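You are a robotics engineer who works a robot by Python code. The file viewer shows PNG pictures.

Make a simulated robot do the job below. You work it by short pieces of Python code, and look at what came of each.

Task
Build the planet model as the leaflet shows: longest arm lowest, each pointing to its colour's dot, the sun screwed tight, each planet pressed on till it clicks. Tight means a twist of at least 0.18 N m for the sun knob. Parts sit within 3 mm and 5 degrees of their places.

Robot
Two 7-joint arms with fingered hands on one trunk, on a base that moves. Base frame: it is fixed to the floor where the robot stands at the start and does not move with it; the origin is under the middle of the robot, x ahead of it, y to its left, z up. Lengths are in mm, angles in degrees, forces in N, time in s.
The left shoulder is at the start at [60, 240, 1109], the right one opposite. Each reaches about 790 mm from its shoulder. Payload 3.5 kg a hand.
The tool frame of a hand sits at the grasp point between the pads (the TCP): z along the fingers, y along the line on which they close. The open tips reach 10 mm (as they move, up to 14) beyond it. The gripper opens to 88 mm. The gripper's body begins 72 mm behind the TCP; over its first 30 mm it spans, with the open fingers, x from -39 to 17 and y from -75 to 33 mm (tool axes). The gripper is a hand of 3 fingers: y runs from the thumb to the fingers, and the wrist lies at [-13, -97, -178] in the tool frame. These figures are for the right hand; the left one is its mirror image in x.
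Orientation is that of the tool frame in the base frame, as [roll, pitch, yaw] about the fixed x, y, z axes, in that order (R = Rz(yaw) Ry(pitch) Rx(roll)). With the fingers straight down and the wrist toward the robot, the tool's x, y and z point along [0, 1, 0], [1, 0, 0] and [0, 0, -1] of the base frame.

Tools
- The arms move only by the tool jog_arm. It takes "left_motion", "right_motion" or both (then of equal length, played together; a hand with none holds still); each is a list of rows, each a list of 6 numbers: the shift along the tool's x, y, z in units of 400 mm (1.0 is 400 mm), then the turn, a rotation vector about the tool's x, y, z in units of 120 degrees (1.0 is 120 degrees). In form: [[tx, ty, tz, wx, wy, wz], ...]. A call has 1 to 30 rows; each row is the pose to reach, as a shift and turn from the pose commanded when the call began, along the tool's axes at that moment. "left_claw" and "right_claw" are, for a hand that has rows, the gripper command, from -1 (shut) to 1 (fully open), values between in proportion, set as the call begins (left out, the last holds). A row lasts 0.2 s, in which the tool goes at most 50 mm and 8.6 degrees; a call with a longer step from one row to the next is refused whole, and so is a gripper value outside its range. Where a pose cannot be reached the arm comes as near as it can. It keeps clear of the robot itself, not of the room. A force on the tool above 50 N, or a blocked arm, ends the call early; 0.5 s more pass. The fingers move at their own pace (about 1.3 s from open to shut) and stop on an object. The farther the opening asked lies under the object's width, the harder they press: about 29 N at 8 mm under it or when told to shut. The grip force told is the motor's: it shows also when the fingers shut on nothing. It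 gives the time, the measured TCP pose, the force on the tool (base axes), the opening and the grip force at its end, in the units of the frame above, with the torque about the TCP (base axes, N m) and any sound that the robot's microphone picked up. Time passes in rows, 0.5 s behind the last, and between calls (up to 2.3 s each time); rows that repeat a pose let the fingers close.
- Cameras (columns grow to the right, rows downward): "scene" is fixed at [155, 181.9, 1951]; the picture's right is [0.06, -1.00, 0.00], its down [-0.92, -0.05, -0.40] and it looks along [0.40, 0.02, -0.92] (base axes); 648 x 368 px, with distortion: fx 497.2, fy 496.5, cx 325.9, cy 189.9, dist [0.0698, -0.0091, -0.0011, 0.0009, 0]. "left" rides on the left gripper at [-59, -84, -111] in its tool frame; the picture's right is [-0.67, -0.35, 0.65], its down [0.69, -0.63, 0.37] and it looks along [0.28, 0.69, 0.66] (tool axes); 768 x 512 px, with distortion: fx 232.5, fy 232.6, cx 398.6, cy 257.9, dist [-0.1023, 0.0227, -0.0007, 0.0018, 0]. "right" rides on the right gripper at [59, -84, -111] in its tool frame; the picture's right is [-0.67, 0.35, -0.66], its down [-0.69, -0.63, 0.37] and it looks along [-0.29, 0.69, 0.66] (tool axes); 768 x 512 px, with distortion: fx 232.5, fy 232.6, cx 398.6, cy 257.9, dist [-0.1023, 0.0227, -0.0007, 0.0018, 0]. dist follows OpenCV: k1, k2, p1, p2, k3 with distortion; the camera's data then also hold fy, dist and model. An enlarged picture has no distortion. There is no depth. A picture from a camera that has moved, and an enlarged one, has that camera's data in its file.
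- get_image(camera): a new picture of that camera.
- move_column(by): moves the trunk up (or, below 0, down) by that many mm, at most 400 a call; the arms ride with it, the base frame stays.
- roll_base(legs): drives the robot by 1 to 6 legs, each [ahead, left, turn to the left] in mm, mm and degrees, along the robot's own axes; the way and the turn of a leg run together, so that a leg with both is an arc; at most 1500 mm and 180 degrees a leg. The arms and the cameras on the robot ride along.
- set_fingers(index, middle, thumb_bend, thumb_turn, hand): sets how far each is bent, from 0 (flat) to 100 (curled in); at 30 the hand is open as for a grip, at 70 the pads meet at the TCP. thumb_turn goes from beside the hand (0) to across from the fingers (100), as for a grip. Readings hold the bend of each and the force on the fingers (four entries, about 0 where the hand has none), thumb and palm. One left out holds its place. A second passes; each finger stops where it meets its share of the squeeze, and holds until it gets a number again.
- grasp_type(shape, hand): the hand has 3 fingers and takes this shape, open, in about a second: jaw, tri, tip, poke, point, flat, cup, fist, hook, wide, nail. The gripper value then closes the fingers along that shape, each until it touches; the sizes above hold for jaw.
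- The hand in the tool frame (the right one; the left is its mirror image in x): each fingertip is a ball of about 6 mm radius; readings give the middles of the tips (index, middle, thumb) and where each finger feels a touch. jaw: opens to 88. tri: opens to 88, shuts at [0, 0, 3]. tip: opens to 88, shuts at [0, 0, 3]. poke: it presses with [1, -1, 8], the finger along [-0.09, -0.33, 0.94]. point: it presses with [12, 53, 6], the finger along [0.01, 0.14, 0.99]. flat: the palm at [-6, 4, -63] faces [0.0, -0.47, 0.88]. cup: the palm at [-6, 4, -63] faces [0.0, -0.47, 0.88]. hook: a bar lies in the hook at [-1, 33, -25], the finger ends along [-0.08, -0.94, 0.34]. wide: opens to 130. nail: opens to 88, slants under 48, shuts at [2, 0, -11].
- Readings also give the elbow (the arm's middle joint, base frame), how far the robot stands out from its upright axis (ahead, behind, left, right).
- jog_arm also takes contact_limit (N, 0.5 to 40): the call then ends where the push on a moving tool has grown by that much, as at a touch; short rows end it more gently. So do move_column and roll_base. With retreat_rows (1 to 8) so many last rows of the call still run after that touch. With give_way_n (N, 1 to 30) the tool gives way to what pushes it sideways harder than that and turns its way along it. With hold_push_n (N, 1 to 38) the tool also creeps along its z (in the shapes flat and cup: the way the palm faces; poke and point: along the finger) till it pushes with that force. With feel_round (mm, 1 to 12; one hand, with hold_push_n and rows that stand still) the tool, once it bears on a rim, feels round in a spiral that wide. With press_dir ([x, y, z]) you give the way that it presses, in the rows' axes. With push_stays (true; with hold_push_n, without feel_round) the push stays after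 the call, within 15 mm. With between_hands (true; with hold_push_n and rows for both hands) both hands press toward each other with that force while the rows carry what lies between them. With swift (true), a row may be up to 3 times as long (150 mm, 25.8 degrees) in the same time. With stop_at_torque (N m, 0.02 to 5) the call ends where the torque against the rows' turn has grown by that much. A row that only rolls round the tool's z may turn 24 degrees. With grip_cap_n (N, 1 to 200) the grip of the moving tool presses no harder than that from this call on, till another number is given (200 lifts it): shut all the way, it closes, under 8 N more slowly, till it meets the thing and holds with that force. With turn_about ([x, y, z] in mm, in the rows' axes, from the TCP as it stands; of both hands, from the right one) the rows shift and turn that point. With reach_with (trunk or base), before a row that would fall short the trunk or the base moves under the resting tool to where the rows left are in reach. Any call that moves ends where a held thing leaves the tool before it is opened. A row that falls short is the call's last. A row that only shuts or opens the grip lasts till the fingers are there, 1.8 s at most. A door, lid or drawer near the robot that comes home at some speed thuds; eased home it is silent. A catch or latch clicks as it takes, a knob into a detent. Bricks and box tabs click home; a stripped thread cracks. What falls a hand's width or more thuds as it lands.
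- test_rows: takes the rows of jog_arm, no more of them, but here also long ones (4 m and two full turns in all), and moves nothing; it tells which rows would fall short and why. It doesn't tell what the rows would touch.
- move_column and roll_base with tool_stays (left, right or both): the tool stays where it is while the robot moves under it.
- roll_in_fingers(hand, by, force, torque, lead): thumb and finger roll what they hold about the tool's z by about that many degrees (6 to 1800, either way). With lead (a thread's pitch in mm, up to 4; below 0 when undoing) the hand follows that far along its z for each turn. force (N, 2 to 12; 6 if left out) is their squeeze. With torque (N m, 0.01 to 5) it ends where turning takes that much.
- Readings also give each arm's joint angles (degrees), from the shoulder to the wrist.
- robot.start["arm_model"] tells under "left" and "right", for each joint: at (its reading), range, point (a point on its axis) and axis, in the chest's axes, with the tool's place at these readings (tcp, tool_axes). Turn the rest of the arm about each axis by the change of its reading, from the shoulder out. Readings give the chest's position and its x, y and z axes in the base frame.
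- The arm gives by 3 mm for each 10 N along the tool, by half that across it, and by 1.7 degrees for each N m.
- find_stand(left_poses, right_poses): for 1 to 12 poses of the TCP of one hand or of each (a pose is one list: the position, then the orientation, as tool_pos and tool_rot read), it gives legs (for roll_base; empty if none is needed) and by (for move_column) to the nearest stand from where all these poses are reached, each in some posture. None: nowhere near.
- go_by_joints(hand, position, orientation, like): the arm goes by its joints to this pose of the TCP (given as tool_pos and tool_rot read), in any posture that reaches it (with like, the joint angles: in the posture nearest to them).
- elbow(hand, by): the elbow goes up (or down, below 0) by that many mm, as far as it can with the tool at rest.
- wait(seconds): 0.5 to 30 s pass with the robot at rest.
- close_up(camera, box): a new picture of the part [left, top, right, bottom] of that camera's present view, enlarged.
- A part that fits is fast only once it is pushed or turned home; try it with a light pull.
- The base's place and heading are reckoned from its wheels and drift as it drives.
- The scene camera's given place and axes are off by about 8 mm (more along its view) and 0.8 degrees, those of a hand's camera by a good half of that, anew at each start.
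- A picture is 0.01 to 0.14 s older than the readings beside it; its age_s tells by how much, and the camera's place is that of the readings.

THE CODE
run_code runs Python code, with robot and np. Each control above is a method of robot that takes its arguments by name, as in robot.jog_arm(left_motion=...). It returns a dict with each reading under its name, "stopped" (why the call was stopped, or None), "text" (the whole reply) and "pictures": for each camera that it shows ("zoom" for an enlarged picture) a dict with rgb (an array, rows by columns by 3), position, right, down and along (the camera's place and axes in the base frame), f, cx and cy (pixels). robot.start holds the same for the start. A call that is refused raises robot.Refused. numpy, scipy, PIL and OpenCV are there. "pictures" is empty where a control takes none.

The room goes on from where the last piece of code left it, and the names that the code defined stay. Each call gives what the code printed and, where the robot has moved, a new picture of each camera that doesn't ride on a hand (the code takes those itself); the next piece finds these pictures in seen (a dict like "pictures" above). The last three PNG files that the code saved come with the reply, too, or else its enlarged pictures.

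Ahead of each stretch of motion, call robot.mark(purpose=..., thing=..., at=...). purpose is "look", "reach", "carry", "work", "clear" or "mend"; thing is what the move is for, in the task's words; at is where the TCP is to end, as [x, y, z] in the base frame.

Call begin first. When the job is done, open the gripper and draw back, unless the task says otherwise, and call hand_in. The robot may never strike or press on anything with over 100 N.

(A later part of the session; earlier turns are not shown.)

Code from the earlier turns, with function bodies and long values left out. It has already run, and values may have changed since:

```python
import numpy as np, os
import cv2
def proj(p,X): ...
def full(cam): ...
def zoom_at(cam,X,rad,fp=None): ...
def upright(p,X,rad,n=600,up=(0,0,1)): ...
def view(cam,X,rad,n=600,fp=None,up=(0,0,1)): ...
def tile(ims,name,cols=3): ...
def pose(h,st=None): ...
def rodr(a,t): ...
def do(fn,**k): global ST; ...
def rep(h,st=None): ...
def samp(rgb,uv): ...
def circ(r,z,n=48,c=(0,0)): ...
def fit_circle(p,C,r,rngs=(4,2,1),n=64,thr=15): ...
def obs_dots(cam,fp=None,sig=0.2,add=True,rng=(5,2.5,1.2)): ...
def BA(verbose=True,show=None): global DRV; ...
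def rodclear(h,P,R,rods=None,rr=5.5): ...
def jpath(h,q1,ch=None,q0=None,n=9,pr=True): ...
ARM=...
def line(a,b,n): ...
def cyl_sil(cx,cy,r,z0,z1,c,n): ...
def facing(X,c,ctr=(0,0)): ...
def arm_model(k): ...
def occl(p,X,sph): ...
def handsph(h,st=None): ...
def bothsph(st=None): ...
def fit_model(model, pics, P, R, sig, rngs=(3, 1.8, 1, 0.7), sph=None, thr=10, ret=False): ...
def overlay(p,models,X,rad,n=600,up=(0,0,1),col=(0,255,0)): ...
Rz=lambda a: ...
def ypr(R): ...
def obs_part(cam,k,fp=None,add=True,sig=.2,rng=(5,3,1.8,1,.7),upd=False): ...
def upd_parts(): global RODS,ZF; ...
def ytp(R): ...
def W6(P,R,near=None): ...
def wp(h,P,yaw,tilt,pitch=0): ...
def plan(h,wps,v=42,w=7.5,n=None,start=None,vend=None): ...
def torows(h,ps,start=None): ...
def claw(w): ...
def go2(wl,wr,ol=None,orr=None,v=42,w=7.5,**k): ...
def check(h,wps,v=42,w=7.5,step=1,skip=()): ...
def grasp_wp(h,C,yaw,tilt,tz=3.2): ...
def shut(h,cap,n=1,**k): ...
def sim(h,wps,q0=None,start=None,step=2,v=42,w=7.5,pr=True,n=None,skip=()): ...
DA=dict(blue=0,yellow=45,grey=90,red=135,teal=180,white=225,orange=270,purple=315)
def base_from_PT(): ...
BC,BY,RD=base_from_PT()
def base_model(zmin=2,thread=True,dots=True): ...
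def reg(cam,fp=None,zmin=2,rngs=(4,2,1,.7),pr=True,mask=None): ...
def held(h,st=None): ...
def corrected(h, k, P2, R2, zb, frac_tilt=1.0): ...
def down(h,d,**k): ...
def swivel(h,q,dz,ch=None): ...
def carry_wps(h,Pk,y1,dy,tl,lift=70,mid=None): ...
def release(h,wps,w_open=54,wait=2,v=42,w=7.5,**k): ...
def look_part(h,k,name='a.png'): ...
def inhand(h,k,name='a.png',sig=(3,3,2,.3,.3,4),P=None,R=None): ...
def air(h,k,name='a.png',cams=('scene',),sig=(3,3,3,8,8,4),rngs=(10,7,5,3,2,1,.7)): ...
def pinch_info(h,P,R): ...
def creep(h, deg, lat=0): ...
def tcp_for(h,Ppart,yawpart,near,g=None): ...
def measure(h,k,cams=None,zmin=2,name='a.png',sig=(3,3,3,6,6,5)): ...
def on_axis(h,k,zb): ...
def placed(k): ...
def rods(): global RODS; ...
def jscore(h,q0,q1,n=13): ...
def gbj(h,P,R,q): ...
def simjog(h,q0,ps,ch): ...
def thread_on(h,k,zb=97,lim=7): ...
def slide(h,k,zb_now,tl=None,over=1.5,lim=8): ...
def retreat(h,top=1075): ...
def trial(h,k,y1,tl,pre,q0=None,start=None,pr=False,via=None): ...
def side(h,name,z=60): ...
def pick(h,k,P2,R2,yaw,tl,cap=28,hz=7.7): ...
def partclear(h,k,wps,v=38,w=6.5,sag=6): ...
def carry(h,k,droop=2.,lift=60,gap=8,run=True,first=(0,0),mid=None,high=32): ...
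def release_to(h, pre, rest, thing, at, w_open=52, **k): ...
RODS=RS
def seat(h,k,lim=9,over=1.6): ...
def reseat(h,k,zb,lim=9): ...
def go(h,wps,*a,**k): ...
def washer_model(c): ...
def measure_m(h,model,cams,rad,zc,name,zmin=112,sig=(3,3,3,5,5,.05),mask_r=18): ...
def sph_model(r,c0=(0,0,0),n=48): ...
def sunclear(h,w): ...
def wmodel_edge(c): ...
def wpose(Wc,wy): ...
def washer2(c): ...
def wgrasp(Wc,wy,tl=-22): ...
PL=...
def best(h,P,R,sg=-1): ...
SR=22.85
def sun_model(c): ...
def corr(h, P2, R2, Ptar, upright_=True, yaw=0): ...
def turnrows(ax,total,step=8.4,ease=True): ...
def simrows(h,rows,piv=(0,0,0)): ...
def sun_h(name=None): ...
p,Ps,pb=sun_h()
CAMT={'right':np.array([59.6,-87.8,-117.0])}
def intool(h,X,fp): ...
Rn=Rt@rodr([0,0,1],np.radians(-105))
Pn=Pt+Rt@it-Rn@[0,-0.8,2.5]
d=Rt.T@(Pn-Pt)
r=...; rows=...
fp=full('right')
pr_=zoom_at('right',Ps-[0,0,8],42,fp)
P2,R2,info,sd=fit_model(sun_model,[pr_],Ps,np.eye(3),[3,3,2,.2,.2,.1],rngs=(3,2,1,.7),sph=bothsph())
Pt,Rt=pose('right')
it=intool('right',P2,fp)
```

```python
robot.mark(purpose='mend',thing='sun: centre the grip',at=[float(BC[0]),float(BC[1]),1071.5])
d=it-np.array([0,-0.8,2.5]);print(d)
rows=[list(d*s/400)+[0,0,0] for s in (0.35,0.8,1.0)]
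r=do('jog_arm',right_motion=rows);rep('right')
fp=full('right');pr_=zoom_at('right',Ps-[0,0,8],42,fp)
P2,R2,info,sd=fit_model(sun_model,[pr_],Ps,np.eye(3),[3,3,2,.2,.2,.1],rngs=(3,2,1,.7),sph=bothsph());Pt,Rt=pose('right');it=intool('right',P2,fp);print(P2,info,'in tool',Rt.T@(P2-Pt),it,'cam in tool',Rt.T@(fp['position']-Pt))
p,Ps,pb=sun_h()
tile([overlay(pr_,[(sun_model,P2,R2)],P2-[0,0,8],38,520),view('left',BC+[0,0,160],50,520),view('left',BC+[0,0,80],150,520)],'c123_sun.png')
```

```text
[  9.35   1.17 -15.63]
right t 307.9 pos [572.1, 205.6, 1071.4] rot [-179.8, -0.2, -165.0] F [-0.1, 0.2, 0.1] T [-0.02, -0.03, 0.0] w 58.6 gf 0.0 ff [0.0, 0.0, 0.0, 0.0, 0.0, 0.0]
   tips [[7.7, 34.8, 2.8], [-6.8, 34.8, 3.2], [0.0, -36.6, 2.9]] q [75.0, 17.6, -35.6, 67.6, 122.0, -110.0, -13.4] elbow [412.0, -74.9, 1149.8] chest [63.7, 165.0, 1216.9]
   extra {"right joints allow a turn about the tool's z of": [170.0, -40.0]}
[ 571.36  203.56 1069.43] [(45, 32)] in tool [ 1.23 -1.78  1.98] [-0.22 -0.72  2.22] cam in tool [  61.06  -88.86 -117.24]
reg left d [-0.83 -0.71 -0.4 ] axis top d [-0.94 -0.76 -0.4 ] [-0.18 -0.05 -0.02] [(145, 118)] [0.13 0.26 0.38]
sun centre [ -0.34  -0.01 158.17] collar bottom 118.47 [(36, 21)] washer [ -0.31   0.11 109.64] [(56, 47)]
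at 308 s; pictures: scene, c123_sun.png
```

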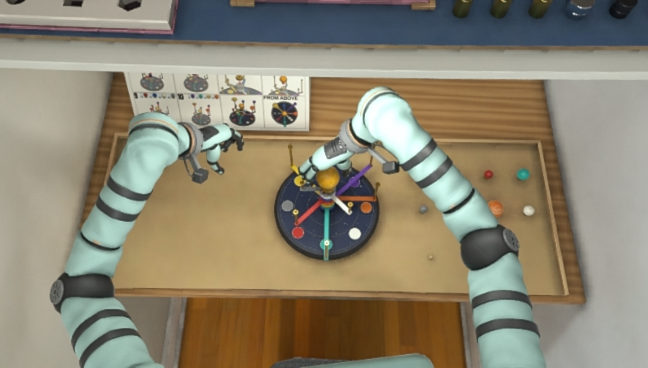

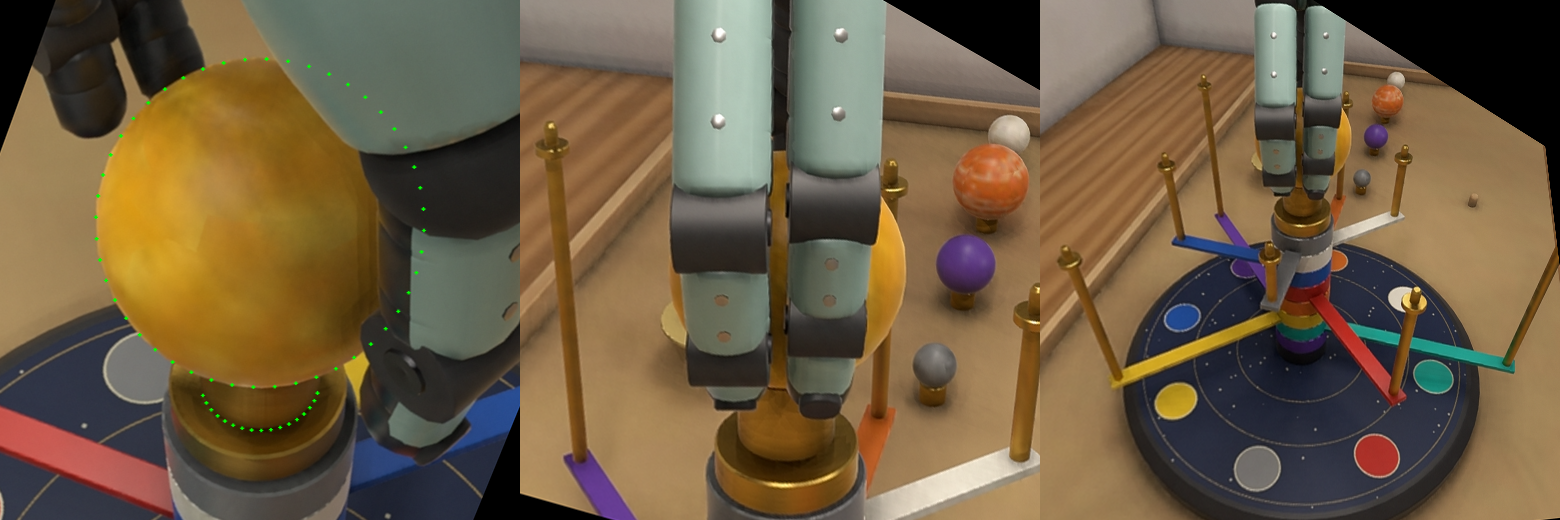

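```python
robot.mark(purpose='work',thing='sun: screw it tight',at=[float(BC[0]),float(BC[1]),1071.])
r=shut('right',13,n=5);rep('right')
rows=turnrows([0,0,1],140,step=5.2)
print(len(rows));simrows('right',rows,(0,-0.8,2.5))
r=do('jog_arm',right_motion=rows,turn_about=[0,-0.8,2.5],hold_push_n=5,stop_at_torque=0.17)
rep('right');print([l for l in r['text'].split('\n') if not l.startswith(('left','right','chest'))])
p,Ps,pb=sun_h()
tile([view('right',Ps-[0,0,8],42,520),view('left',BC+[0,0,120],22,520),view('left',BC+[0,0,80],150,520)],'c124_sun.png')
```

```text
right t 309.8 pos [572.3, 205.7, 1071.0] rot [-179.8, -0.2, -165.0] F [1.4, 0.2, -0.5] T [-0.02, -0.04, -0.01] w 38.0 gf 12.8 ff [6.6, 6.4, 0.1, 0.0, 12.4, 0.1]
   tips [[7.3, 24.8, 2.3], [-6.9, 24.2, 2.3], [0.2, -27.0, 2.5]] q [75.0, 17.6, -35.7, 67.7, 122.0, -110.0, -13.3] elbow [412.0, -74.9, 1149.8] chest [64.2, 165.0, 1216.9]
   extra {'left_mean force': [0.12, 0.09, 0.07], 'right_mean force': [0.28, -0.08, -0.12], 'right_touch': [[7.0, 19.8, 2.4], [-5.8, 21.1, 2.7], [0.0, -23.8, 3.3]], "right joints allow a turn about the tool's z of": [170.0, -40.0]}
28
end [  94.   16.  -69.   80.  109. -141.  165.] [ 423.  -29. 1232.] arm 61.0 joint 7.0 rod 19
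right t 315.9 pos [572.2, 204.9, 1063.6] rot [-179.9, 0.0, 55.1] F [0.2, 0.1, 3.5] T [0.0, -0.02, 0.03] w 34.7 gf 12.9 ff [5.9, 6.1, 0.0, 0.0, 10.5, 0.0]
   tips [[6.5, 22.6, 4.2], [-7.2, 22.3, 3.3], [-0.2, -24.7, 2.8]] q [93.8, 16.7, -70.6, 81.9, 108.5, -139.0, 165.5] elbow [421.1, -34.4, 1232.6] chest [63.9, 165.6, 1219.1]
   extra {'right_touch': [[5.7, 18.8, 2.2], [-6.7, 19.2, 2.4], [0.9, -21.5, 0.0]], "right joints allow a turn about the tool's z of": [30.0, -180.0]}
['clock: 315.9', 'trunk travel left (down, up): [-294.0, 160.0]', 'robot x, y, heading: [66.9, 166.6, 0.0]', 'stands out: [576.0, 251.0, 516.0, 300.0]']
reg left d [-0.88 -0.69 -0.42] axis top d [-0.98 -0.74 -0.42] [-0.19 -0.04 -0.02] [(145, 118)] [0.13 0.26 0.39]
sun centre [ -0.25  -0.   157.63] collar bottom 117.93 [(60, 42)] washer [ -0.28   0.32 108.45] [(47, 20)]
at 316 s; pictures: scene, c124_sun.png
```

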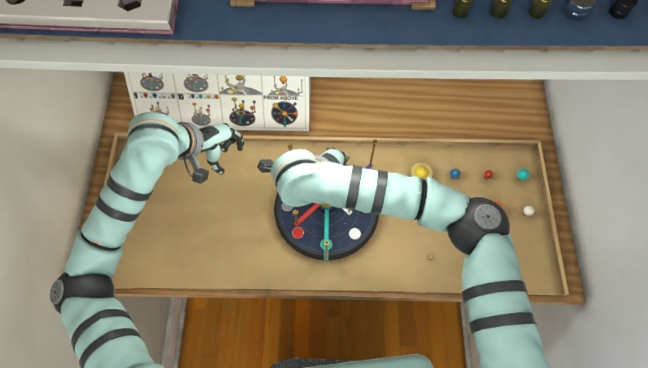

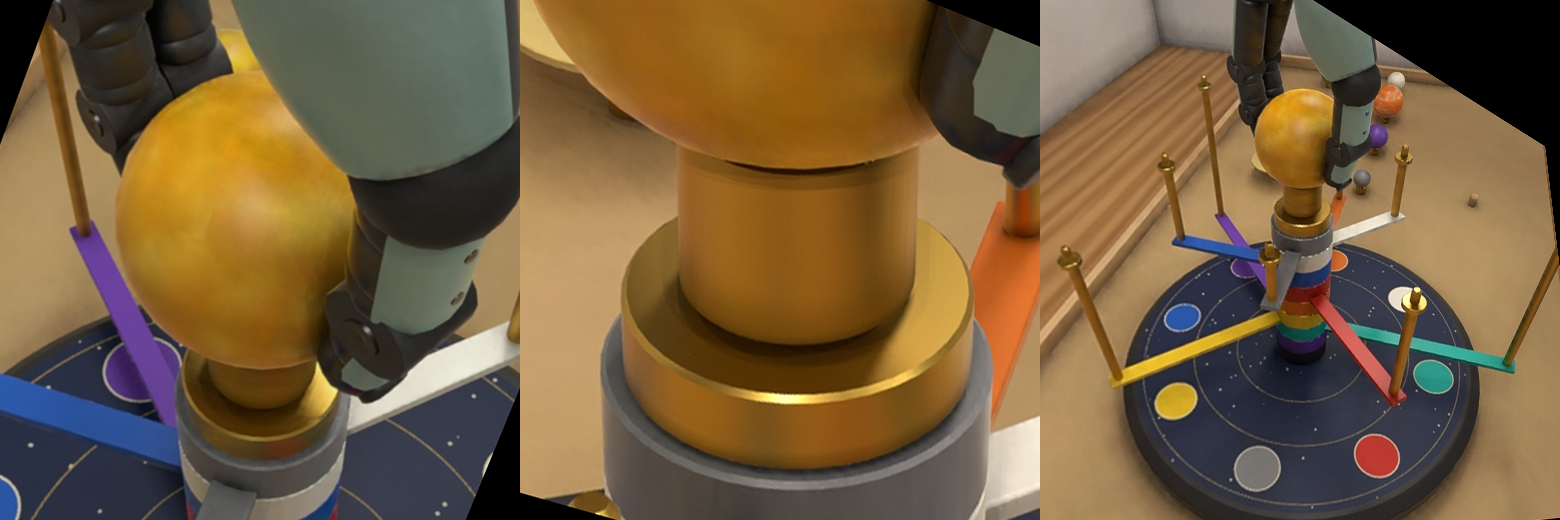

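```python
def sunmap(p,C,sph=None):
    lon=np.radians(np.arange(0,360,.5));lat=np.radians(np.arange(80,-40,-.5))
    LO,LA=np.meshgrid(lon,lat);N=np.stack([np.cos(LA)*np.cos(LO),np.cos(LA)*np.sin(LO),np.sin(LA)],-1);X=C+SR*N
    uv=proj(p,X.reshape(-1,3)).reshape(*LO.shape,2).astype(np.float32)
    im=cv2.remap(np.asarray(p['rgb']).astype(np.uint8),uv[...,0],uv[...,1],cv2.INTER_LINEAR).astype(np.float32)
    d=p['position']-X;d/=np.linalg.norm(d,axis=-1,keepdims=True);ok=((d*N).sum(-1)>.35)&(im[...,0]>im[...,2]+60)&(im[...,0]>im[...,1]+5)
    ok=cv2.erode(ok.astype(np.uint8),np.ones((7,7),np.uint8))>0
    t=im[...,1]/np.maximum(im[...,0],1);w=ok.astype(np.float32)
    bl=lambda a,s:cv2.GaussianBlur(a*w,(0,0),s)/np.maximum(cv2.GaussianBlur(w,(0,0),s),1e-3)
    return (bl(t,2)-bl(t,14))*w,w,im*w[...,None]
def sunrot(a,b):
    sc=[]
    for s in range(720):
        B=np.roll(b[0],s,1);W=np.roll(b[1],s,1)*a[1]
        sc.append((a[0]*B*W).sum()/np.sqrt((a[0]**2*W).sum()*(B**2*W).sum()+1e-12) if W.sum()>4000 else 0)
    sc=np.array(sc);i=sc.argmax();return i/2,sc[i].round(2),np.sort(sc[np.abs((np.arange(720)-i+360)%720-360)>30])[-1].round(2)
mA=sunmap(pr_,P2)
def sun_now():
    fp=full('right');p=zoom_at('right',Ps-[0,0,8],42,fp)
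    C,R2,info,sd=fit_model(sun_model,[p],Ps,np.eye(3),[3,3,2,.2,.2,.1],rngs=(3,2,1,.7),sph=bothsph());it=intool('right',C,fp);print('sun in tool',it,info)
    return sunmap(p,C),it
mB,it=sun_now()
print('turned clockwise by',sunrot(mA,mB))
tile([mA[2],mB[2],np.repeat(np.clip(128+mA[0]*3000,0,255)[...,None],3,2),np.repeat(np.clip(128+mB[0]*3000,0,255)[...,None],3,2)],'c125_map.png',cols=2)
print(r['text'])
```

```text
sun in tool [ 1.02 -1.   -5.03] [(41, 27)]
turned clockwise by (np.float64(140.5), np.float32(0.9), np.float32(0.28))
clock: 315.9
left_tool_pos: [598.9, 399.8, 1073.2]
left_tool_rot: [179.8, 10.0, 60.1]
left_force: [0.8, 0.9, -0.4]
left_torque: [0.01, -0.01, 0.02]
left_gripper_width: 48.5
left_finger_force: 0.1
left_shape: tip
left_bend: [48.0, 93.0, 48.0, 99.0]
left_finger forces: [0.0, 0.0, 0.0, 0.0, 0.0, 0.0]
left_fingertips: [[-0.2, 30.5, 4.4], [7.8, -3.0, -38.8], [0.0, -30.7, 3.0]]
left_joint angles: [46.7, 50.6, -14.0, 98.4, 102.4, -101.3, 39.8]
left_elbow: [312.6, 602.4, 1106.4]
right_tool_pos: [572.2, 204.9, 1063.6]
right_tool_rot: [-179.9, 0.0, 55.1]
right_force: [0.2, 0.1, 3.5]
right_torque: [0.0, -0.02, 0.03]
right_gripper_width: 34.7
right_finger_force: 12.9
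right_shape: tri
right_bend: [55.0, 55.0, 54.0, 100.0]
right_finger forces: [5.9, 6.1, 0.0, 0.0, 10.5, 0.0]
right_fingertips: [[6.5, 22.6, 4.2], [-7.2, 22.3, 3.3], [-0.2, -24.7, 2.8]]
right_touch: [[5.7, 18.8, 2.2], [-6.7, 19.2, 2.4], [0.9, -21.5, 0.0]]
right_joint angles: [93.8, 16.7, -70.6, 81.9, 108.5, -139.0, 165.5]
right_elbow: [421.1, -34.4, 1232.6]
right joints allow a turn about the tool's z of: [30.0, -180.0]
trunk travel left (down, up): [-294.0, 160.0]
robot x, y, heading: [66.9, 166.6, 0.0]
stands out: [576.0, 251.0, 516.0, 300.0]
chest position: [63.9, 165.6, 1219.1]
chest axes: [[0.9974, 0.0013, -0.0726], [-0.0014, 1.0, -0.0012], [0.0726, 0.0013, 0.9974]]
at 316 s; pictures: c125_map.png
```

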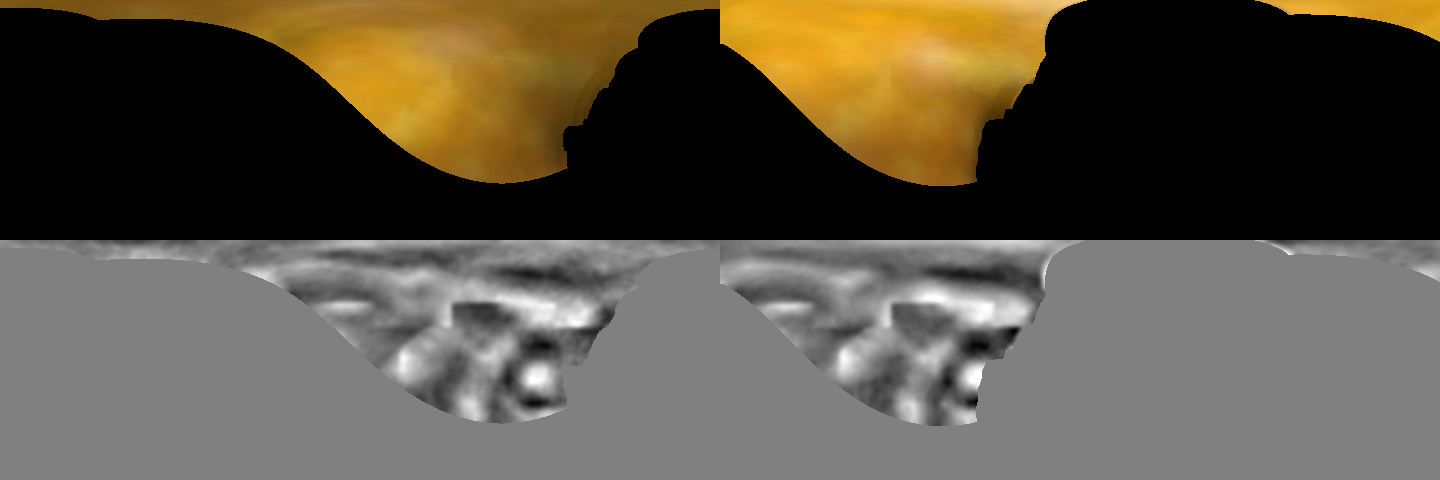

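```python
def windback(ang,it,tgt=(0,-0.8,2.5),w=58):
    Pt,Rt=pose('right');Rr=rodr([0,0,1],np.radians(-ang));d=np.array(it)-Rr@np.array(tgt);assert np.linalg.norm(d)<10,d
    n=int(np.ceil(ang/23));rows=[[0]*6,list(d/400)+[0,0,-6/120]]+[list(d/400)+[0,0,-(6+(ang-6)*(i+1)/n)/120] for i in range(n)]
    return do('jog_arm',right_motion=rows,right_claw=claw(w))
r=windback(145,it);rep('right')
mB,it=sun_now();print(sunrot(mA,mB))
d=it-np.array([0,-0.8,2.5]);print(d);assert np.linalg.norm(d)<4
r=do('jog_arm',right_motion=[list(d/400)+[0,0,0]]*5,right_claw=-1,grip_cap_n=14);rep('right')
rows=turnrows([0,0,1],135,step=5.2)
r=do('jog_arm',right_motion=rows,turn_about=[0,-0.8,2.5],hold_push_n=2.5,stop_at_torque=0.09)
rep('right');print([l for l in r['text'].split('\n') if not l.startswith(('left','right','chest'))])
p,Ps,pb=sun_h();mC,it=sun_now();print('turned',sunrot(mB,mC))
tile([view('right',Ps-[0,0,8],42,520),view('left',BC+[0,0,120],22,520),view('left',BC+[0,0,80],150,520)],'c126_sun.png')
```

```text
right t 320.3 pos [572.9, 206.9, 1071.1] rot [-180.0, -0.4, -160.1] F [0.4, 0.3, -0.3] T [0.03, 0.02, 0.0] w 58.2 gf 0.0 ff [0.0, 0.0, 0.0, 0.0, 0.0, 0.0]
   tips [[7.1, 34.7, 3.1], [-7.7, 35.5, 2.9], [0.1, -36.4, 1.8]] q [77.7, 18.0, -39.5, 63.3, 127.2, -109.7, -19.8] elbow [413.6, -71.7, 1167.3] chest [64.1, 164.7, 1219.8]
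   extra {"right joints allow a turn about the tool's z of": [180.0, -30.0]}
sun in tool [ 1.27 -1.82  1.48] [(42, 30)]
(np.float64(138.0), np.float32(0.67), np.float32(0.46))
[ 1.27 -1.02 -1.02]
right t 322.2 pos [571.8, 205.4, 1071.1] rot [-179.9, -0.4, -160.1] F [1.1, 0.1, -0.8] T [-0.05, -0.01, -0.05] w 37.4 gf 9.8 ff [4.9, 5.2, 0.0, 0.1, 9.4, 0.0]
   tips [[6.8, 23.6, 3.3], [-7.0, 24.8, 3.7], [0.2, -27.5, 2.2]] q [77.6, 18.4, -39.6, 64.3, 127.3, -109.7, -19.2] elbow [415.1, -76.2, 1166.4] chest [64.4, 164.8, 1219.8]
   extra {'left_mean force': [0.1, 0.03, -0.11], 'right_mean force': [-0.24, 0.44, -0.08], 'right_touch': [[5.6, 19.4, 3.0], [-6.9, 19.9, 2.6], [-1.4, -24.1, 2.6]], "right joints allow a turn about the tool's z of": [180.0, -40.0]}
right t 327.9 pos [575.4, 205.6, 1068.1] rot [179.9, -0.3, 64.8] F [4.7, 2.4, 1.2] T [0.0, -0.01, 0.02] w 35.9 gf 14.1 ff [7.5, 7.3, 0.0, 0.1, 12.5, 0.0]
   tips [[6.8, 23.6, 3.3], [-8.5, 23.3, 3.0], [-0.5, -26.1, 1.8]] q [93.5, 20.3, -71.0, 87.2, 101.4, -129.9, 152.7] elbow [426.3, -53.6, 1238.7] chest [64.2, 166.3, 1219.6]
   extra {'right_touch': [[5.9, 19.8, 3.4], [-7.2, 20.7, 2.3], [-0.4, -22.8, 0.7]], "right joints allow a turn about the tool's z of": [40.0, -170.0]}
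['clock: 327.9', 'trunk travel left (down, up): [-294.0, 160.0]', 'robot x, y, heading: [67.0, 166.6, 0.0]', 'stands out: [577.0, 251.0, 517.0, 302.0]']
reg left d [-0.84 -0.66 -0.47] axis top d [-0.95 -0.74 -0.47] [-0.17 -0.05 -0.03] [(146, 119)] [0.12 0.26 0.37]
sun centre [ -0.31  -0.   157.28] collar bottom 117.58 [(64, 45)] washer [ -0.3    0.06 109.7 ] [(55, 45)]
sun in tool [ 0.11 -1.21 -1.02] [(41, 30)]
turned (np.float64(133.5), np.float32(0.9), np.float32(0.36))
at 328 s; pictures: scene, c126_sun.png
```

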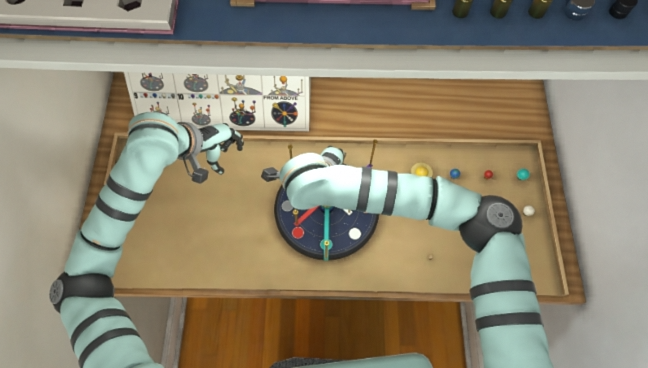

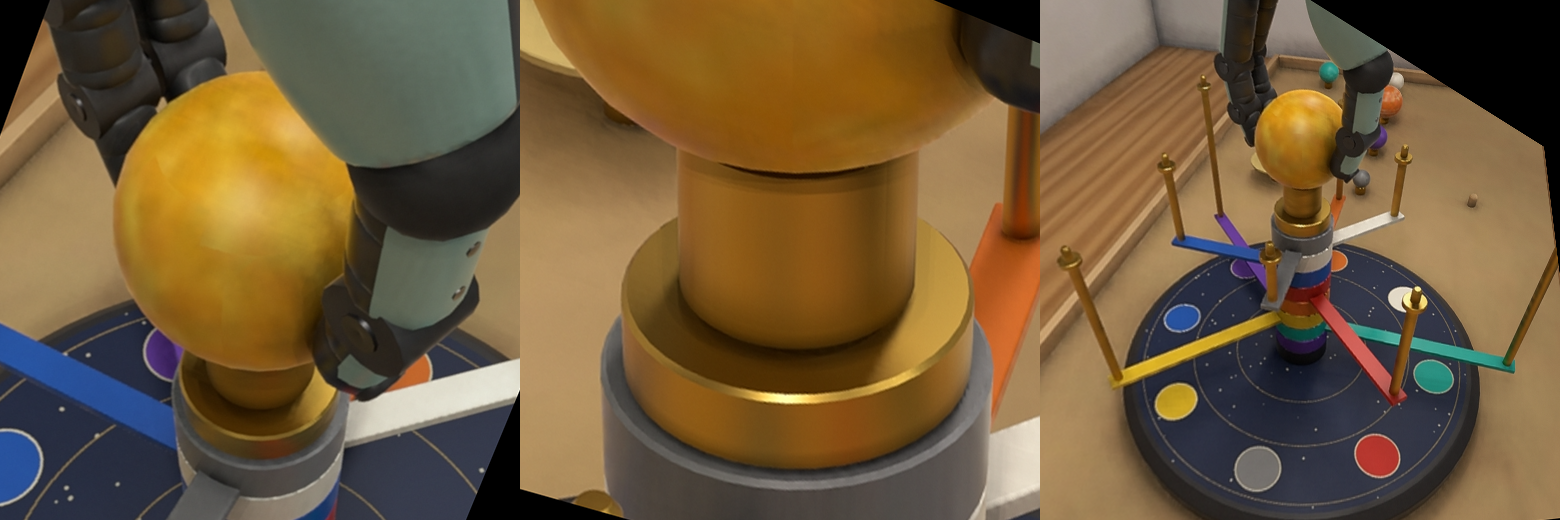

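```python
adj,fp,zb_,pb=reg('left',zmin=130,mask=(np.array([BC+[0,0,158]]),np.array([26.])))
p=adj(zoom_at('left',BC+[0,0,119],20,fp))
v=upright(p,BC+[0,0,119],18,1000,(0,0,1))
def ring(v,r,z,col,c0=(-0.3,0)):
    t=np.linspace(0,2*np.pi,90);X=BC+np.c_[c0[0]+r*np.cos(t),c0[1]+r*np.sin(t),np.full(90,z)]
    for u in proj(v,X): cv2.circle(v['rgb'],(int(u[0]*16),int(u[1]*16)),18,col,-1,cv2.LINE_AA,4)
raw=v['rgb'].copy()
ring(v,15,117.3,(0,255,0));ring(v,10,117.7,(0,0,255));ring(v,4.5,117.7,(255,0,0))
tile([raw,v['rgb']],'c127_gap.png',cols=2)
```

```text
reg left d [-0.84 -0.66 -0.47] axis top d [-0.95 -0.73 -0.47] [-0.17 -0.05 -0.03] [(146, 119)] [0.12 0.26 0.37]
at 328 s; pictures: c127_gap.png
```

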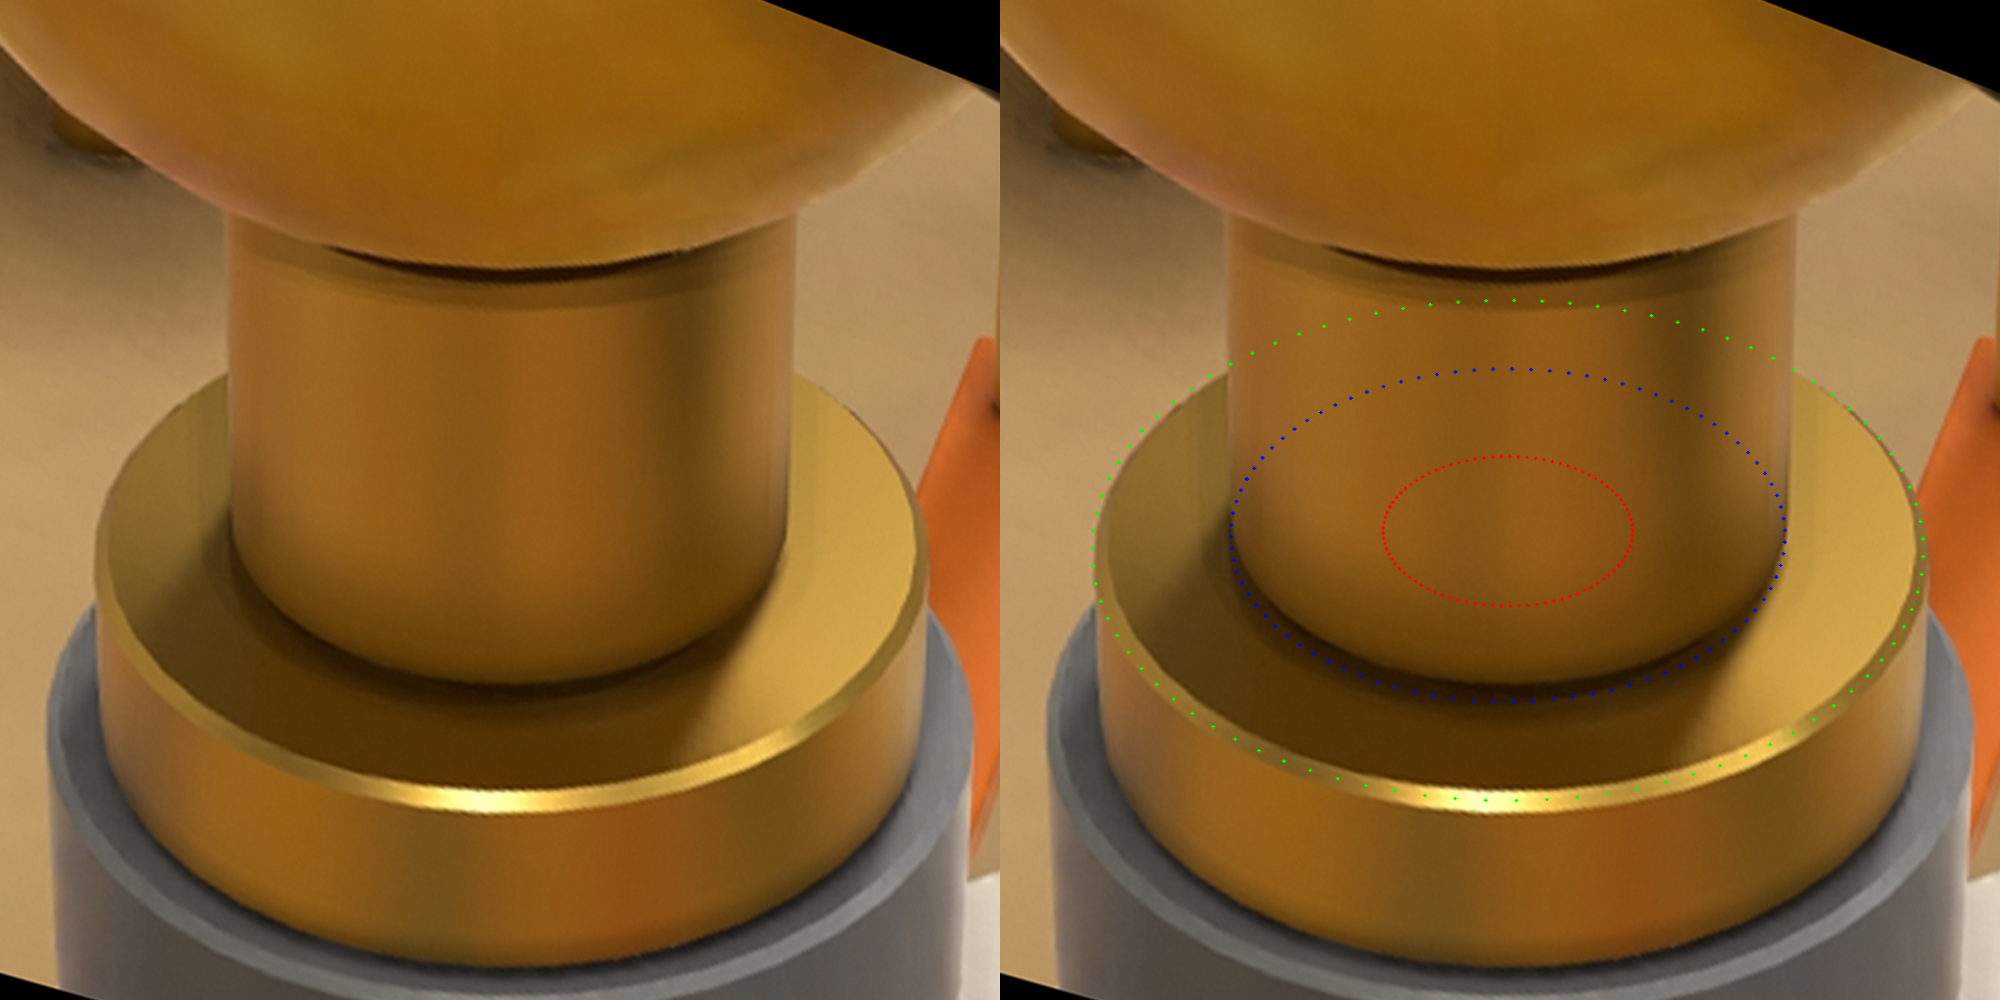

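```python
def stroke(back,fwd,tq,step=7):
    global mB,mC,it,p,Ps,pb
    r=windback(back,it);rep('right')
    mB,it=sun_now()
    d=it-np.array([0,-0.8,2.5]);print(d);assert np.linalg.norm(d)<4
    r=do('jog_arm',right_motion=[list(d/400)+[0,0,0]]*5,right_claw=-1,grip_cap_n=14)
    rows=turnrows([0,0,1],fwd,step=step)
    r=do('jog_arm',right_motion=rows,turn_about=[0,-0.8,2.5],hold_push_n=2,stop_at_torque=tq)
    rep('right');print([l for l in r['text'].split('\n') if not l.startswith(('left','right','chest'))])
    p,Ps,pb=sun_h();mC,it=sun_now();print('turned',sunrot(mB,mC));return r
r=stroke(145,145,0.09)
tile([view('right',Ps-[0,0,8],42,520),view('left',BC+[0,0,120],22,520),view('left',BC+[0,0,80],150,520)],'c128_sun.png')
```

```text
right t 331.5 pos [570.8, 205.0, 1071.6] rot [179.9, 0.1, -149.9] F [0.1, -0.5, -0.1] T [-0.01, -0.03, 0.01] w 57.7 gf 0.1 ff [0.1, 0.1, 0.1, 0.0, 0.1, 0.1]
   tips [[7.2, 35.3, 4.4], [-7.7, 34.7, 3.1], [0.3, -35.7, 2.6]] q [80.5, 16.5, -41.2, 57.1, 134.6, -115.5, -28.2] elbow [418.3, -59.0, 1177.8] chest [63.8, 164.9, 1219.7]
   extra {"right joints allow a turn about the tool's z of": [190.0, -30.0]}
sun in tool [-0.77 -1.4   1.51] [(45, 34)]
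[-0.77 -0.6  -0.99]
STOPPED: stopped in row 15 (right hand): the torque grew by the amount asked; the commanded pose is now the measured one
right t 336.6 pos [573.2, 205.4, 1071.4] rot [-180.0, 0.1, 116.9] F [-0.3, 0.1, 1.2] T [0.02, -0.02, 0.14] w 36.0 gf 14.5 ff [5.5, 6.4, 0.0, 0.1, 10.9, 0.1]
   tips [[6.8, 23.2, 3.0], [-6.2, 24.0, 4.3], [-1.3, -26.1, 2.3]] q [80.3, 29.7, -57.5, 97.6, 82.2, -97.0, 82.2] elbow [414.6, -121.9, 1186.6] chest [64.7, 165.0, 1219.6]
   extra {'right_touch': [[5.2, 20.9, 4.0], [-7.4, 19.9, 6.0], [-0.3, -23.5, 4.1]], "right joints allow a turn about the tool's z of": [90.0, -120.0], 'stopped in row 15 (right hand)': 'the torque grew by the amount asked; the commanded pose is now the measured one'}
['clock: 336.6', 'trunk travel left (down, up): [-295.0, 160.0]', 'robot x, y, heading: [66.9, 166.6, 0.0]', 'stands out: [576.0, 251.0, 516.0, 345.0]', 'stopped in row 15 (right hand): the torque grew by the amount asked; the commanded pose is now the measured one']
reg left d [-0.93 -0.63 -0.36] axis top d [-1.02 -0.69 -0.36] [-0.19 -0.04 -0.03] [(145, 120)] [0.13 0.26 0.38]
sun centre [ -0.32  -0.   156.88] collar bottom 117.18 [(68, 49)] washer [  0.06   0.15 109.78] [(56, 43)]
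sun in tool [ 0.39 -1.89  4.52] [(41, 32)]
turned (np.float64(90.0), np.float32(0.79), np.float32(0.18))
at 337 s; pictures: scene, c128_sun.png
```

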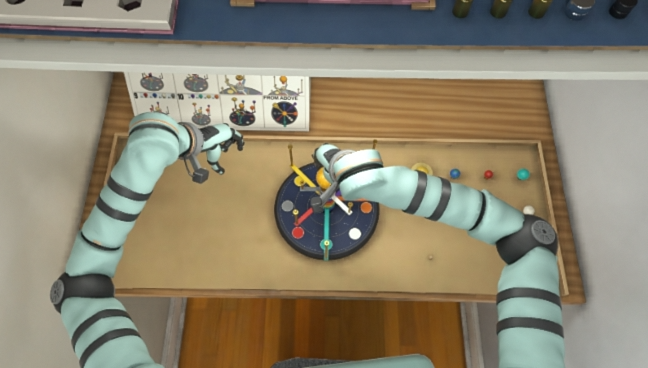

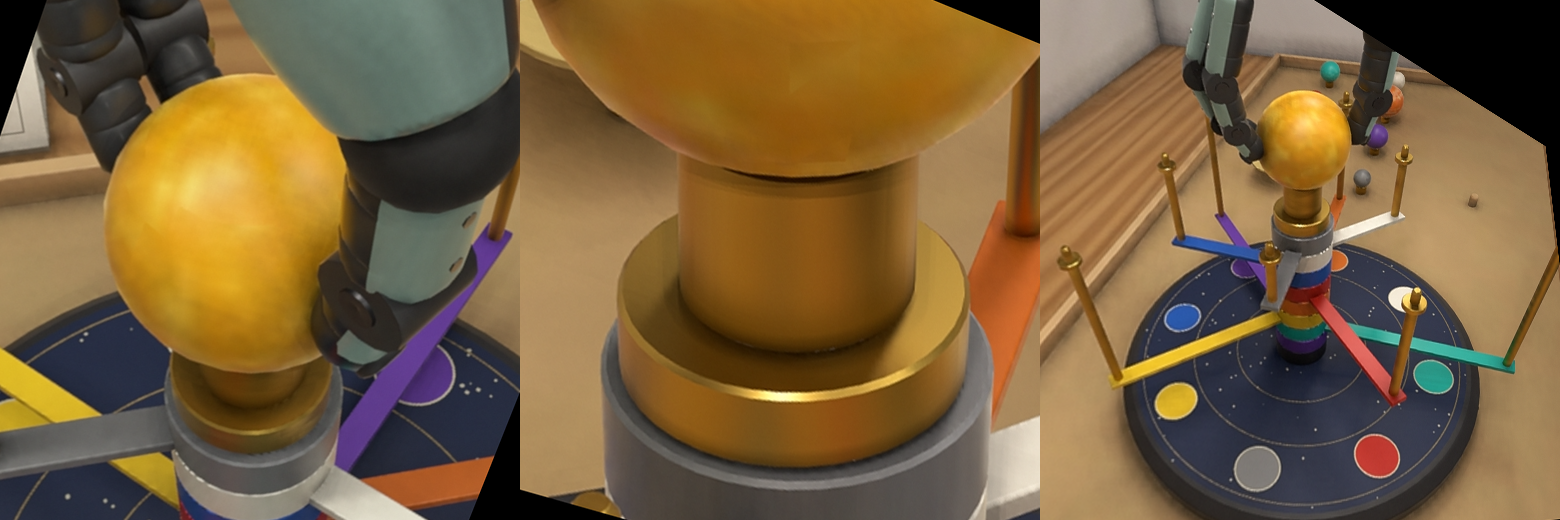

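```python
rows=[[0,0,0,0,0,1.6*(i+1)/120] for i in range(16)]
r=do('jog_arm',right_motion=rows,turn_about=[0,-0.8,2.5],stop_at_torque=0.12)
rep('right');print([l for l in r['text'].split('\n') if not l.startswith(('left','right','chest'))])
p,Ps,pb=sun_h();mD,it=sun_now();print('turned',sunrot(mC,mD))
tile([view('right',Ps-[0,0,8],42,520),view('left',BC+[0,0,120],22,520),view('left',BC+[0,0,80],150,520)],'c129_sun.png')
```

```text
STOPPED: stopped in row 11 (right hand): the torque grew by the amount asked; the commanded pose is now the measured one
right t 340.4 pos [572.7, 205.5, 1071.9] rot [-179.8, 0.1, 101.7] F [2.9, -0.7, -0.1] T [0.05, 0.01, 0.27] w 36.0 gf 14.0 ff [6.4, 7.4, 0.0, 0.0, 10.6, 0.1]
   tips [[6.8, 23.2, 3.0], [-7.1, 24.4, 2.7], [-0.4, -26.5, 2.7]] q [84.4, 27.7, -61.8, 97.1, 83.8, -106.7, 103.8] elbow [421.6, -101.7, 1205.1] chest [65.6, 164.6, 1218.5]
   extra {'right_touch': [[5.1, 19.7, 3.3], [-6.5, 21.2, 4.3], [-0.7, -22.2, 4.3]], "right joints allow a turn about the tool's z of": [80.0, -130.0], 'stopped in row 11 (right hand)': 'the torque grew by the amount asked; the commanded pose is now the measured one'}
['clock: 340.4', 'trunk travel left (down, up): [-295.0, 160.0]', 'robot x, y, heading: [67.0, 166.6, 0.0]', 'stands out: [577.0, 251.0, 516.0, 324.0]', 'stopped in row 11 (right hand): the torque grew by the amount asked; the commanded pose is now the measured one']
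reg left d [-0.93 -0.72 -0.28] axis top d [-1.03 -0.78 -0.28] [-0.2  -0.05 -0.03] [(144, 118)] [0.13 0.26 0.38]
sun centre [ -0.37  -0.   156.79] collar bottom 117.09 [(67, 50)] washer [  0.01   0.09 109.92] [(56, 45)]
sun in tool [-0.72 -0.65  4.57] [(44, 32)]
turned (np.float64(13.0), np.float32(0.87), np.float32(0.17))
at 340 s; pictures: scene, c129_sun.png
```

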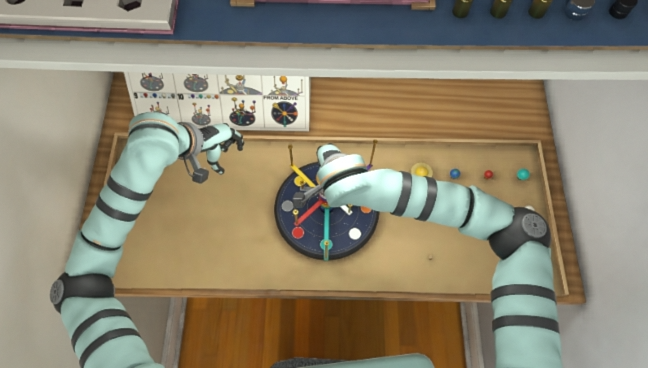

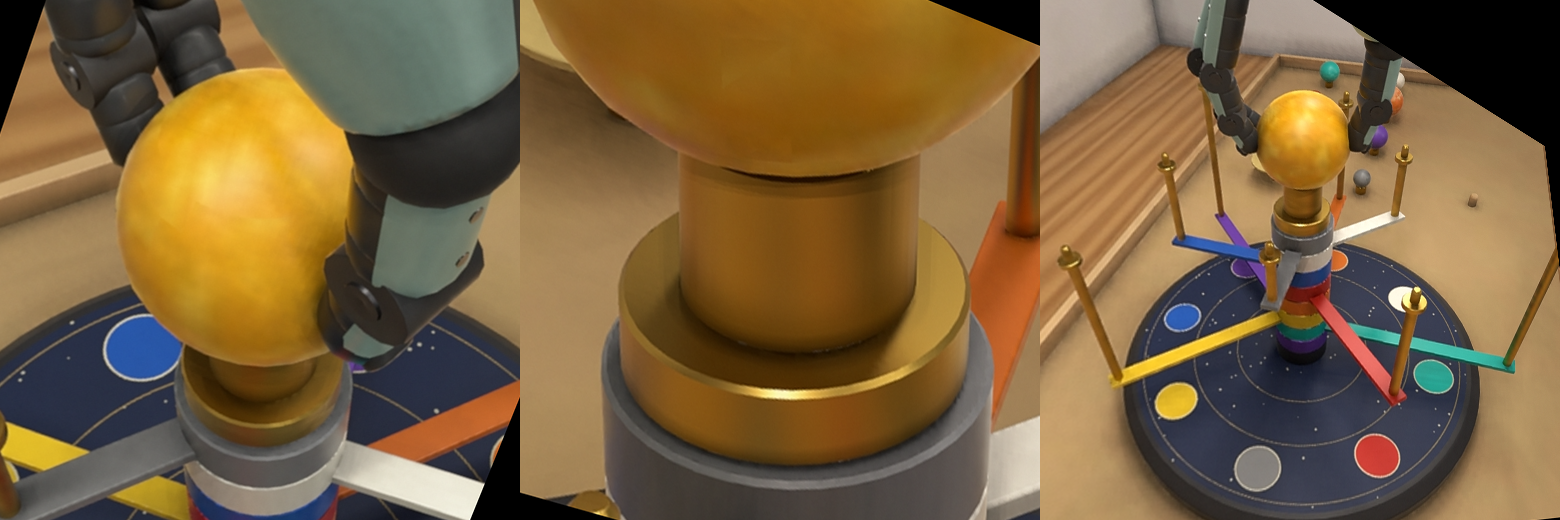

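```python
vs=[];fl=full('left');fs=full('scene')
for k,(x,y) in PL.items():
    vs.append(view('left',np.array([x,y,908.]),30,390,fl))
tile(vs,'c130_pl.png',cols=4)
vs=[]
for k,(x,y) in PL.items():
    vs.append(view('scene',np.array([x,y,908.]),30,390,fs,up=(1,0,0)))
tile(vs,'c130_ps.png',cols=4)
print(fl['position'])
```

```text
[ 505.37  406.75 1189.21]
at 340 s; pictures: c130_pl.png, c130_ps.png
```

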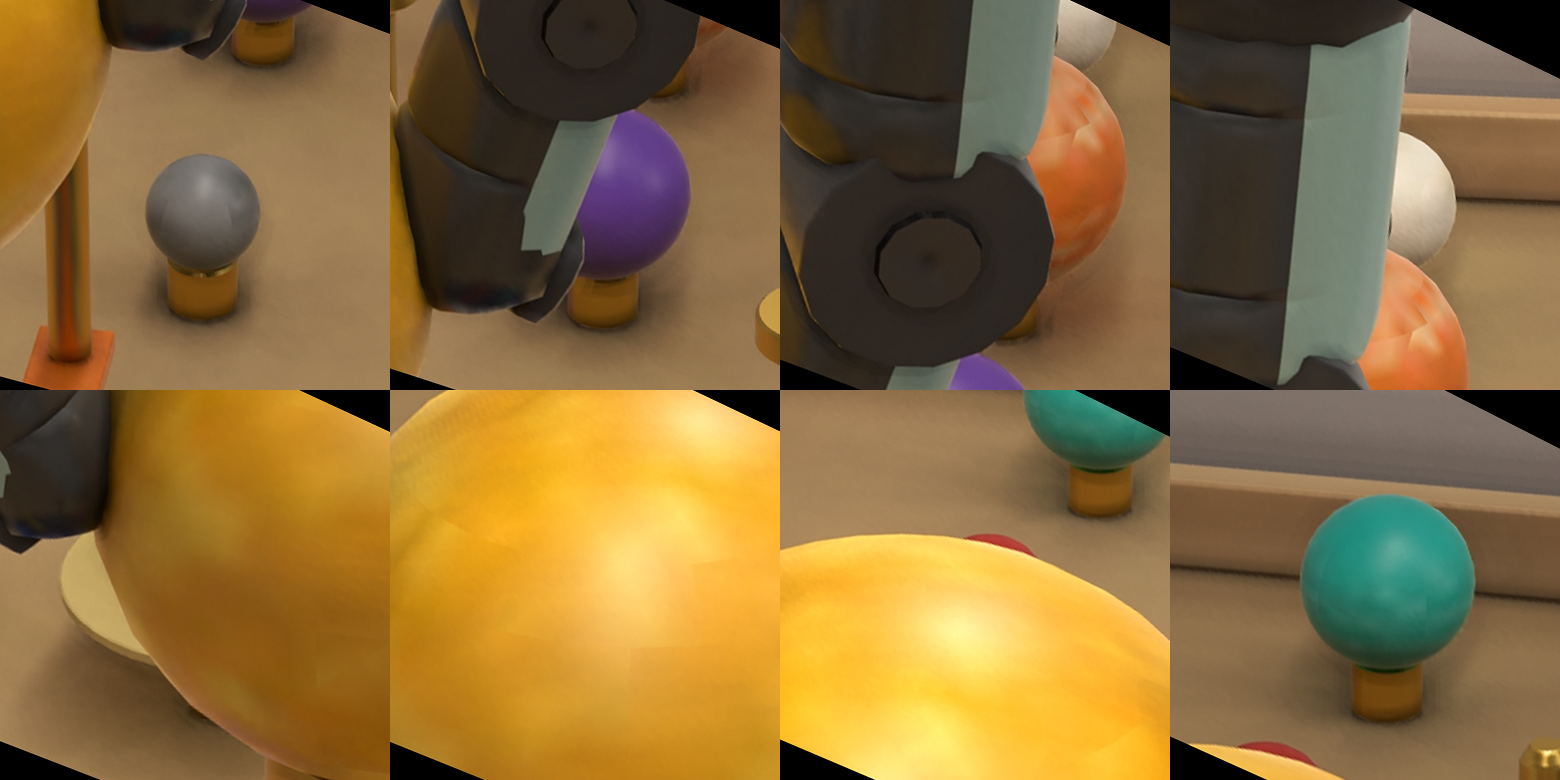

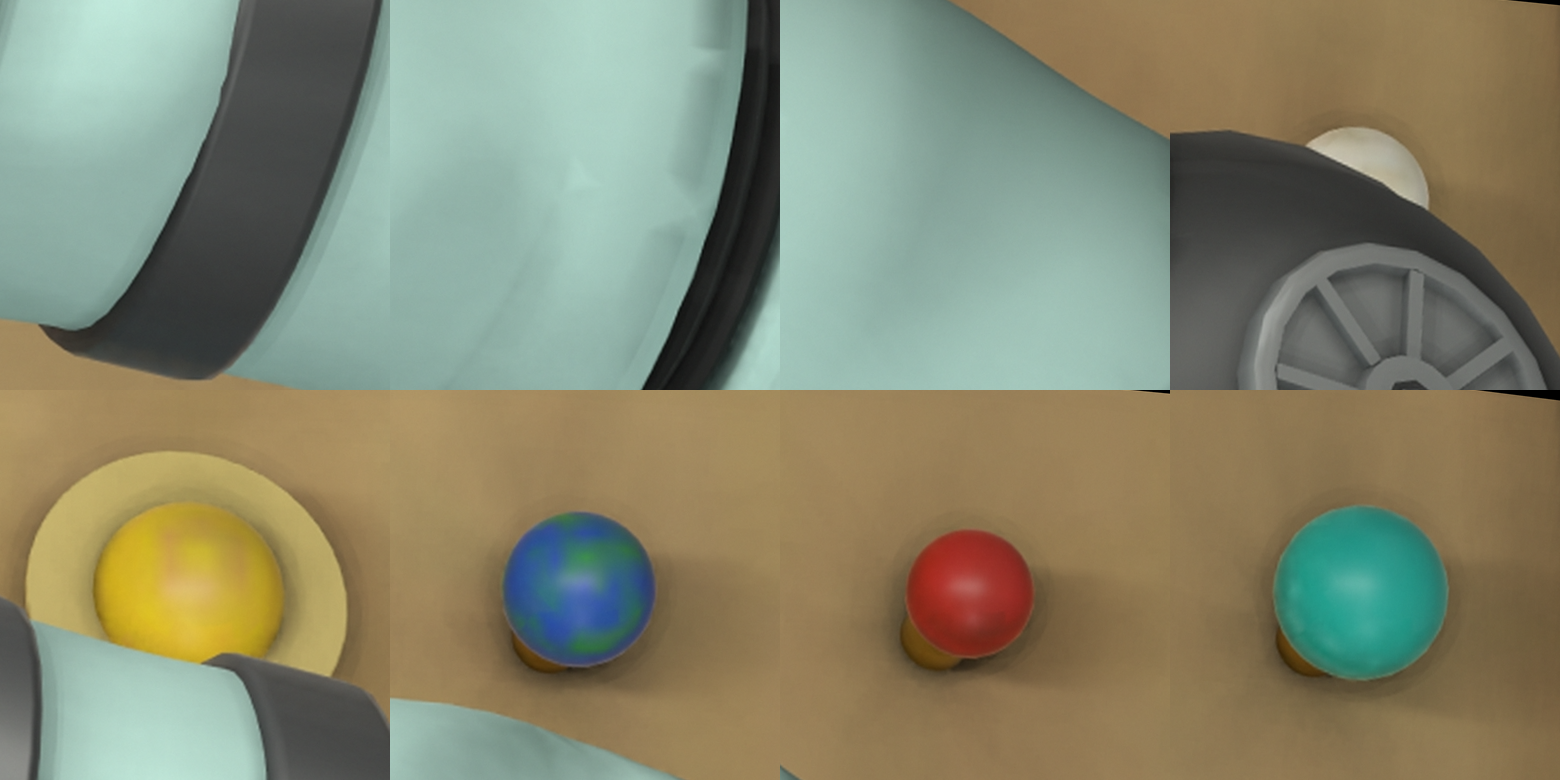

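```python
PR={'grey':8.8,'purple':13.3,'orange':17.6,'white':10.7,'yellow':14.7,'blue':11.7,'red':9.8,'teal':13.4}
SL=[8.5];SRAD=[5.4]
def pl_model(k,r=None,sl=None):
    def m(c):
        rr=r or PR[k];H=rr+(sl or SL[0]);E=sph_model(rr,n=40)(c)
        def vis(X):
            d=c-X;d/=np.linalg.norm(d,axis=1)[:,None];t=-(X*d).sum(1);return (np.linalg.norm(X+t[:,None]*d,axis=1)>rr+.5)|(t<0)
        for X,T,w in cyl_sil(0,0,SRAD[0],-H+1,-rr,c,6):
            q=vis(X);E.append((X[q],T[q],w))
        X,T=circ(SRAD[0],-H+.2,32);f=facing(X,c);q=(f>.05)&vis(X);E.append((X[q],T[q],.8));return [e for e in E if len(e[0])]
    return m
ov=[]
for k in('grey','teal'):
    X=np.r_[PL[k],888.8+8.5+PR[k]];p=zoom_at('left',X-[0,0,4],24,fl)
    P2,R2,info,sd=fit_model(sph_model(PR[k]),[p],X,np.eye(3),[3,3,3,.1,.1,.1],rngs=(4,3,2,1,.7));print(k,P2,info)
    ov.append(overlay(p,[(pl_model(k),P2,R2)],P2-[0,0,4],21,520))
for k in('yellow','blue','red','teal'):
    X=np.r_[PL[k],888.8+8.5+PR[k]];p=zoom_at('scene',X,30,fs)
    P2,R2,info,sd=fit_model(sph_model(PR[k]),[p],X,np.eye(3),[3,3,.1,.1,.1,.1],rngs=(4,3,2,1,.7));print(k,P2,info)
    if k=='red': ov.append(overlay(p,[(pl_model(k),P2,R2)],P2,21,520,up=(1,0,0)))
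for k in('red','grey','yellow'):
    ov.append(view('left',np.r_[RODS[k][:2],1040],14,520,fl))
tile(ov,'c131_pl.png')
print(ARM['red'],DA)
```

```text
grey [580.23 -13.13 906.92] [(48, 44)]
teal [ 680.35 -246.83  908.99] [(48, 48)]
yellow [671.69 -11.93 912.  ] [(31, 29)]
blue [674.72 -89.78 909.  ] [(48, 40)]
red [ 677.79 -167.51  907.1 ] [(48, 48)]
teal [ 681.12 -245.16  910.7 ] [(48, 48)]
(90.5, 74) {'blue': 0, 'yellow': 45, 'grey': 90, 'red': 135, 'teal': 180, 'white': 225, 'orange': 270, 'purple': 315}
at 340 s; pictures: c131_pl.png
```

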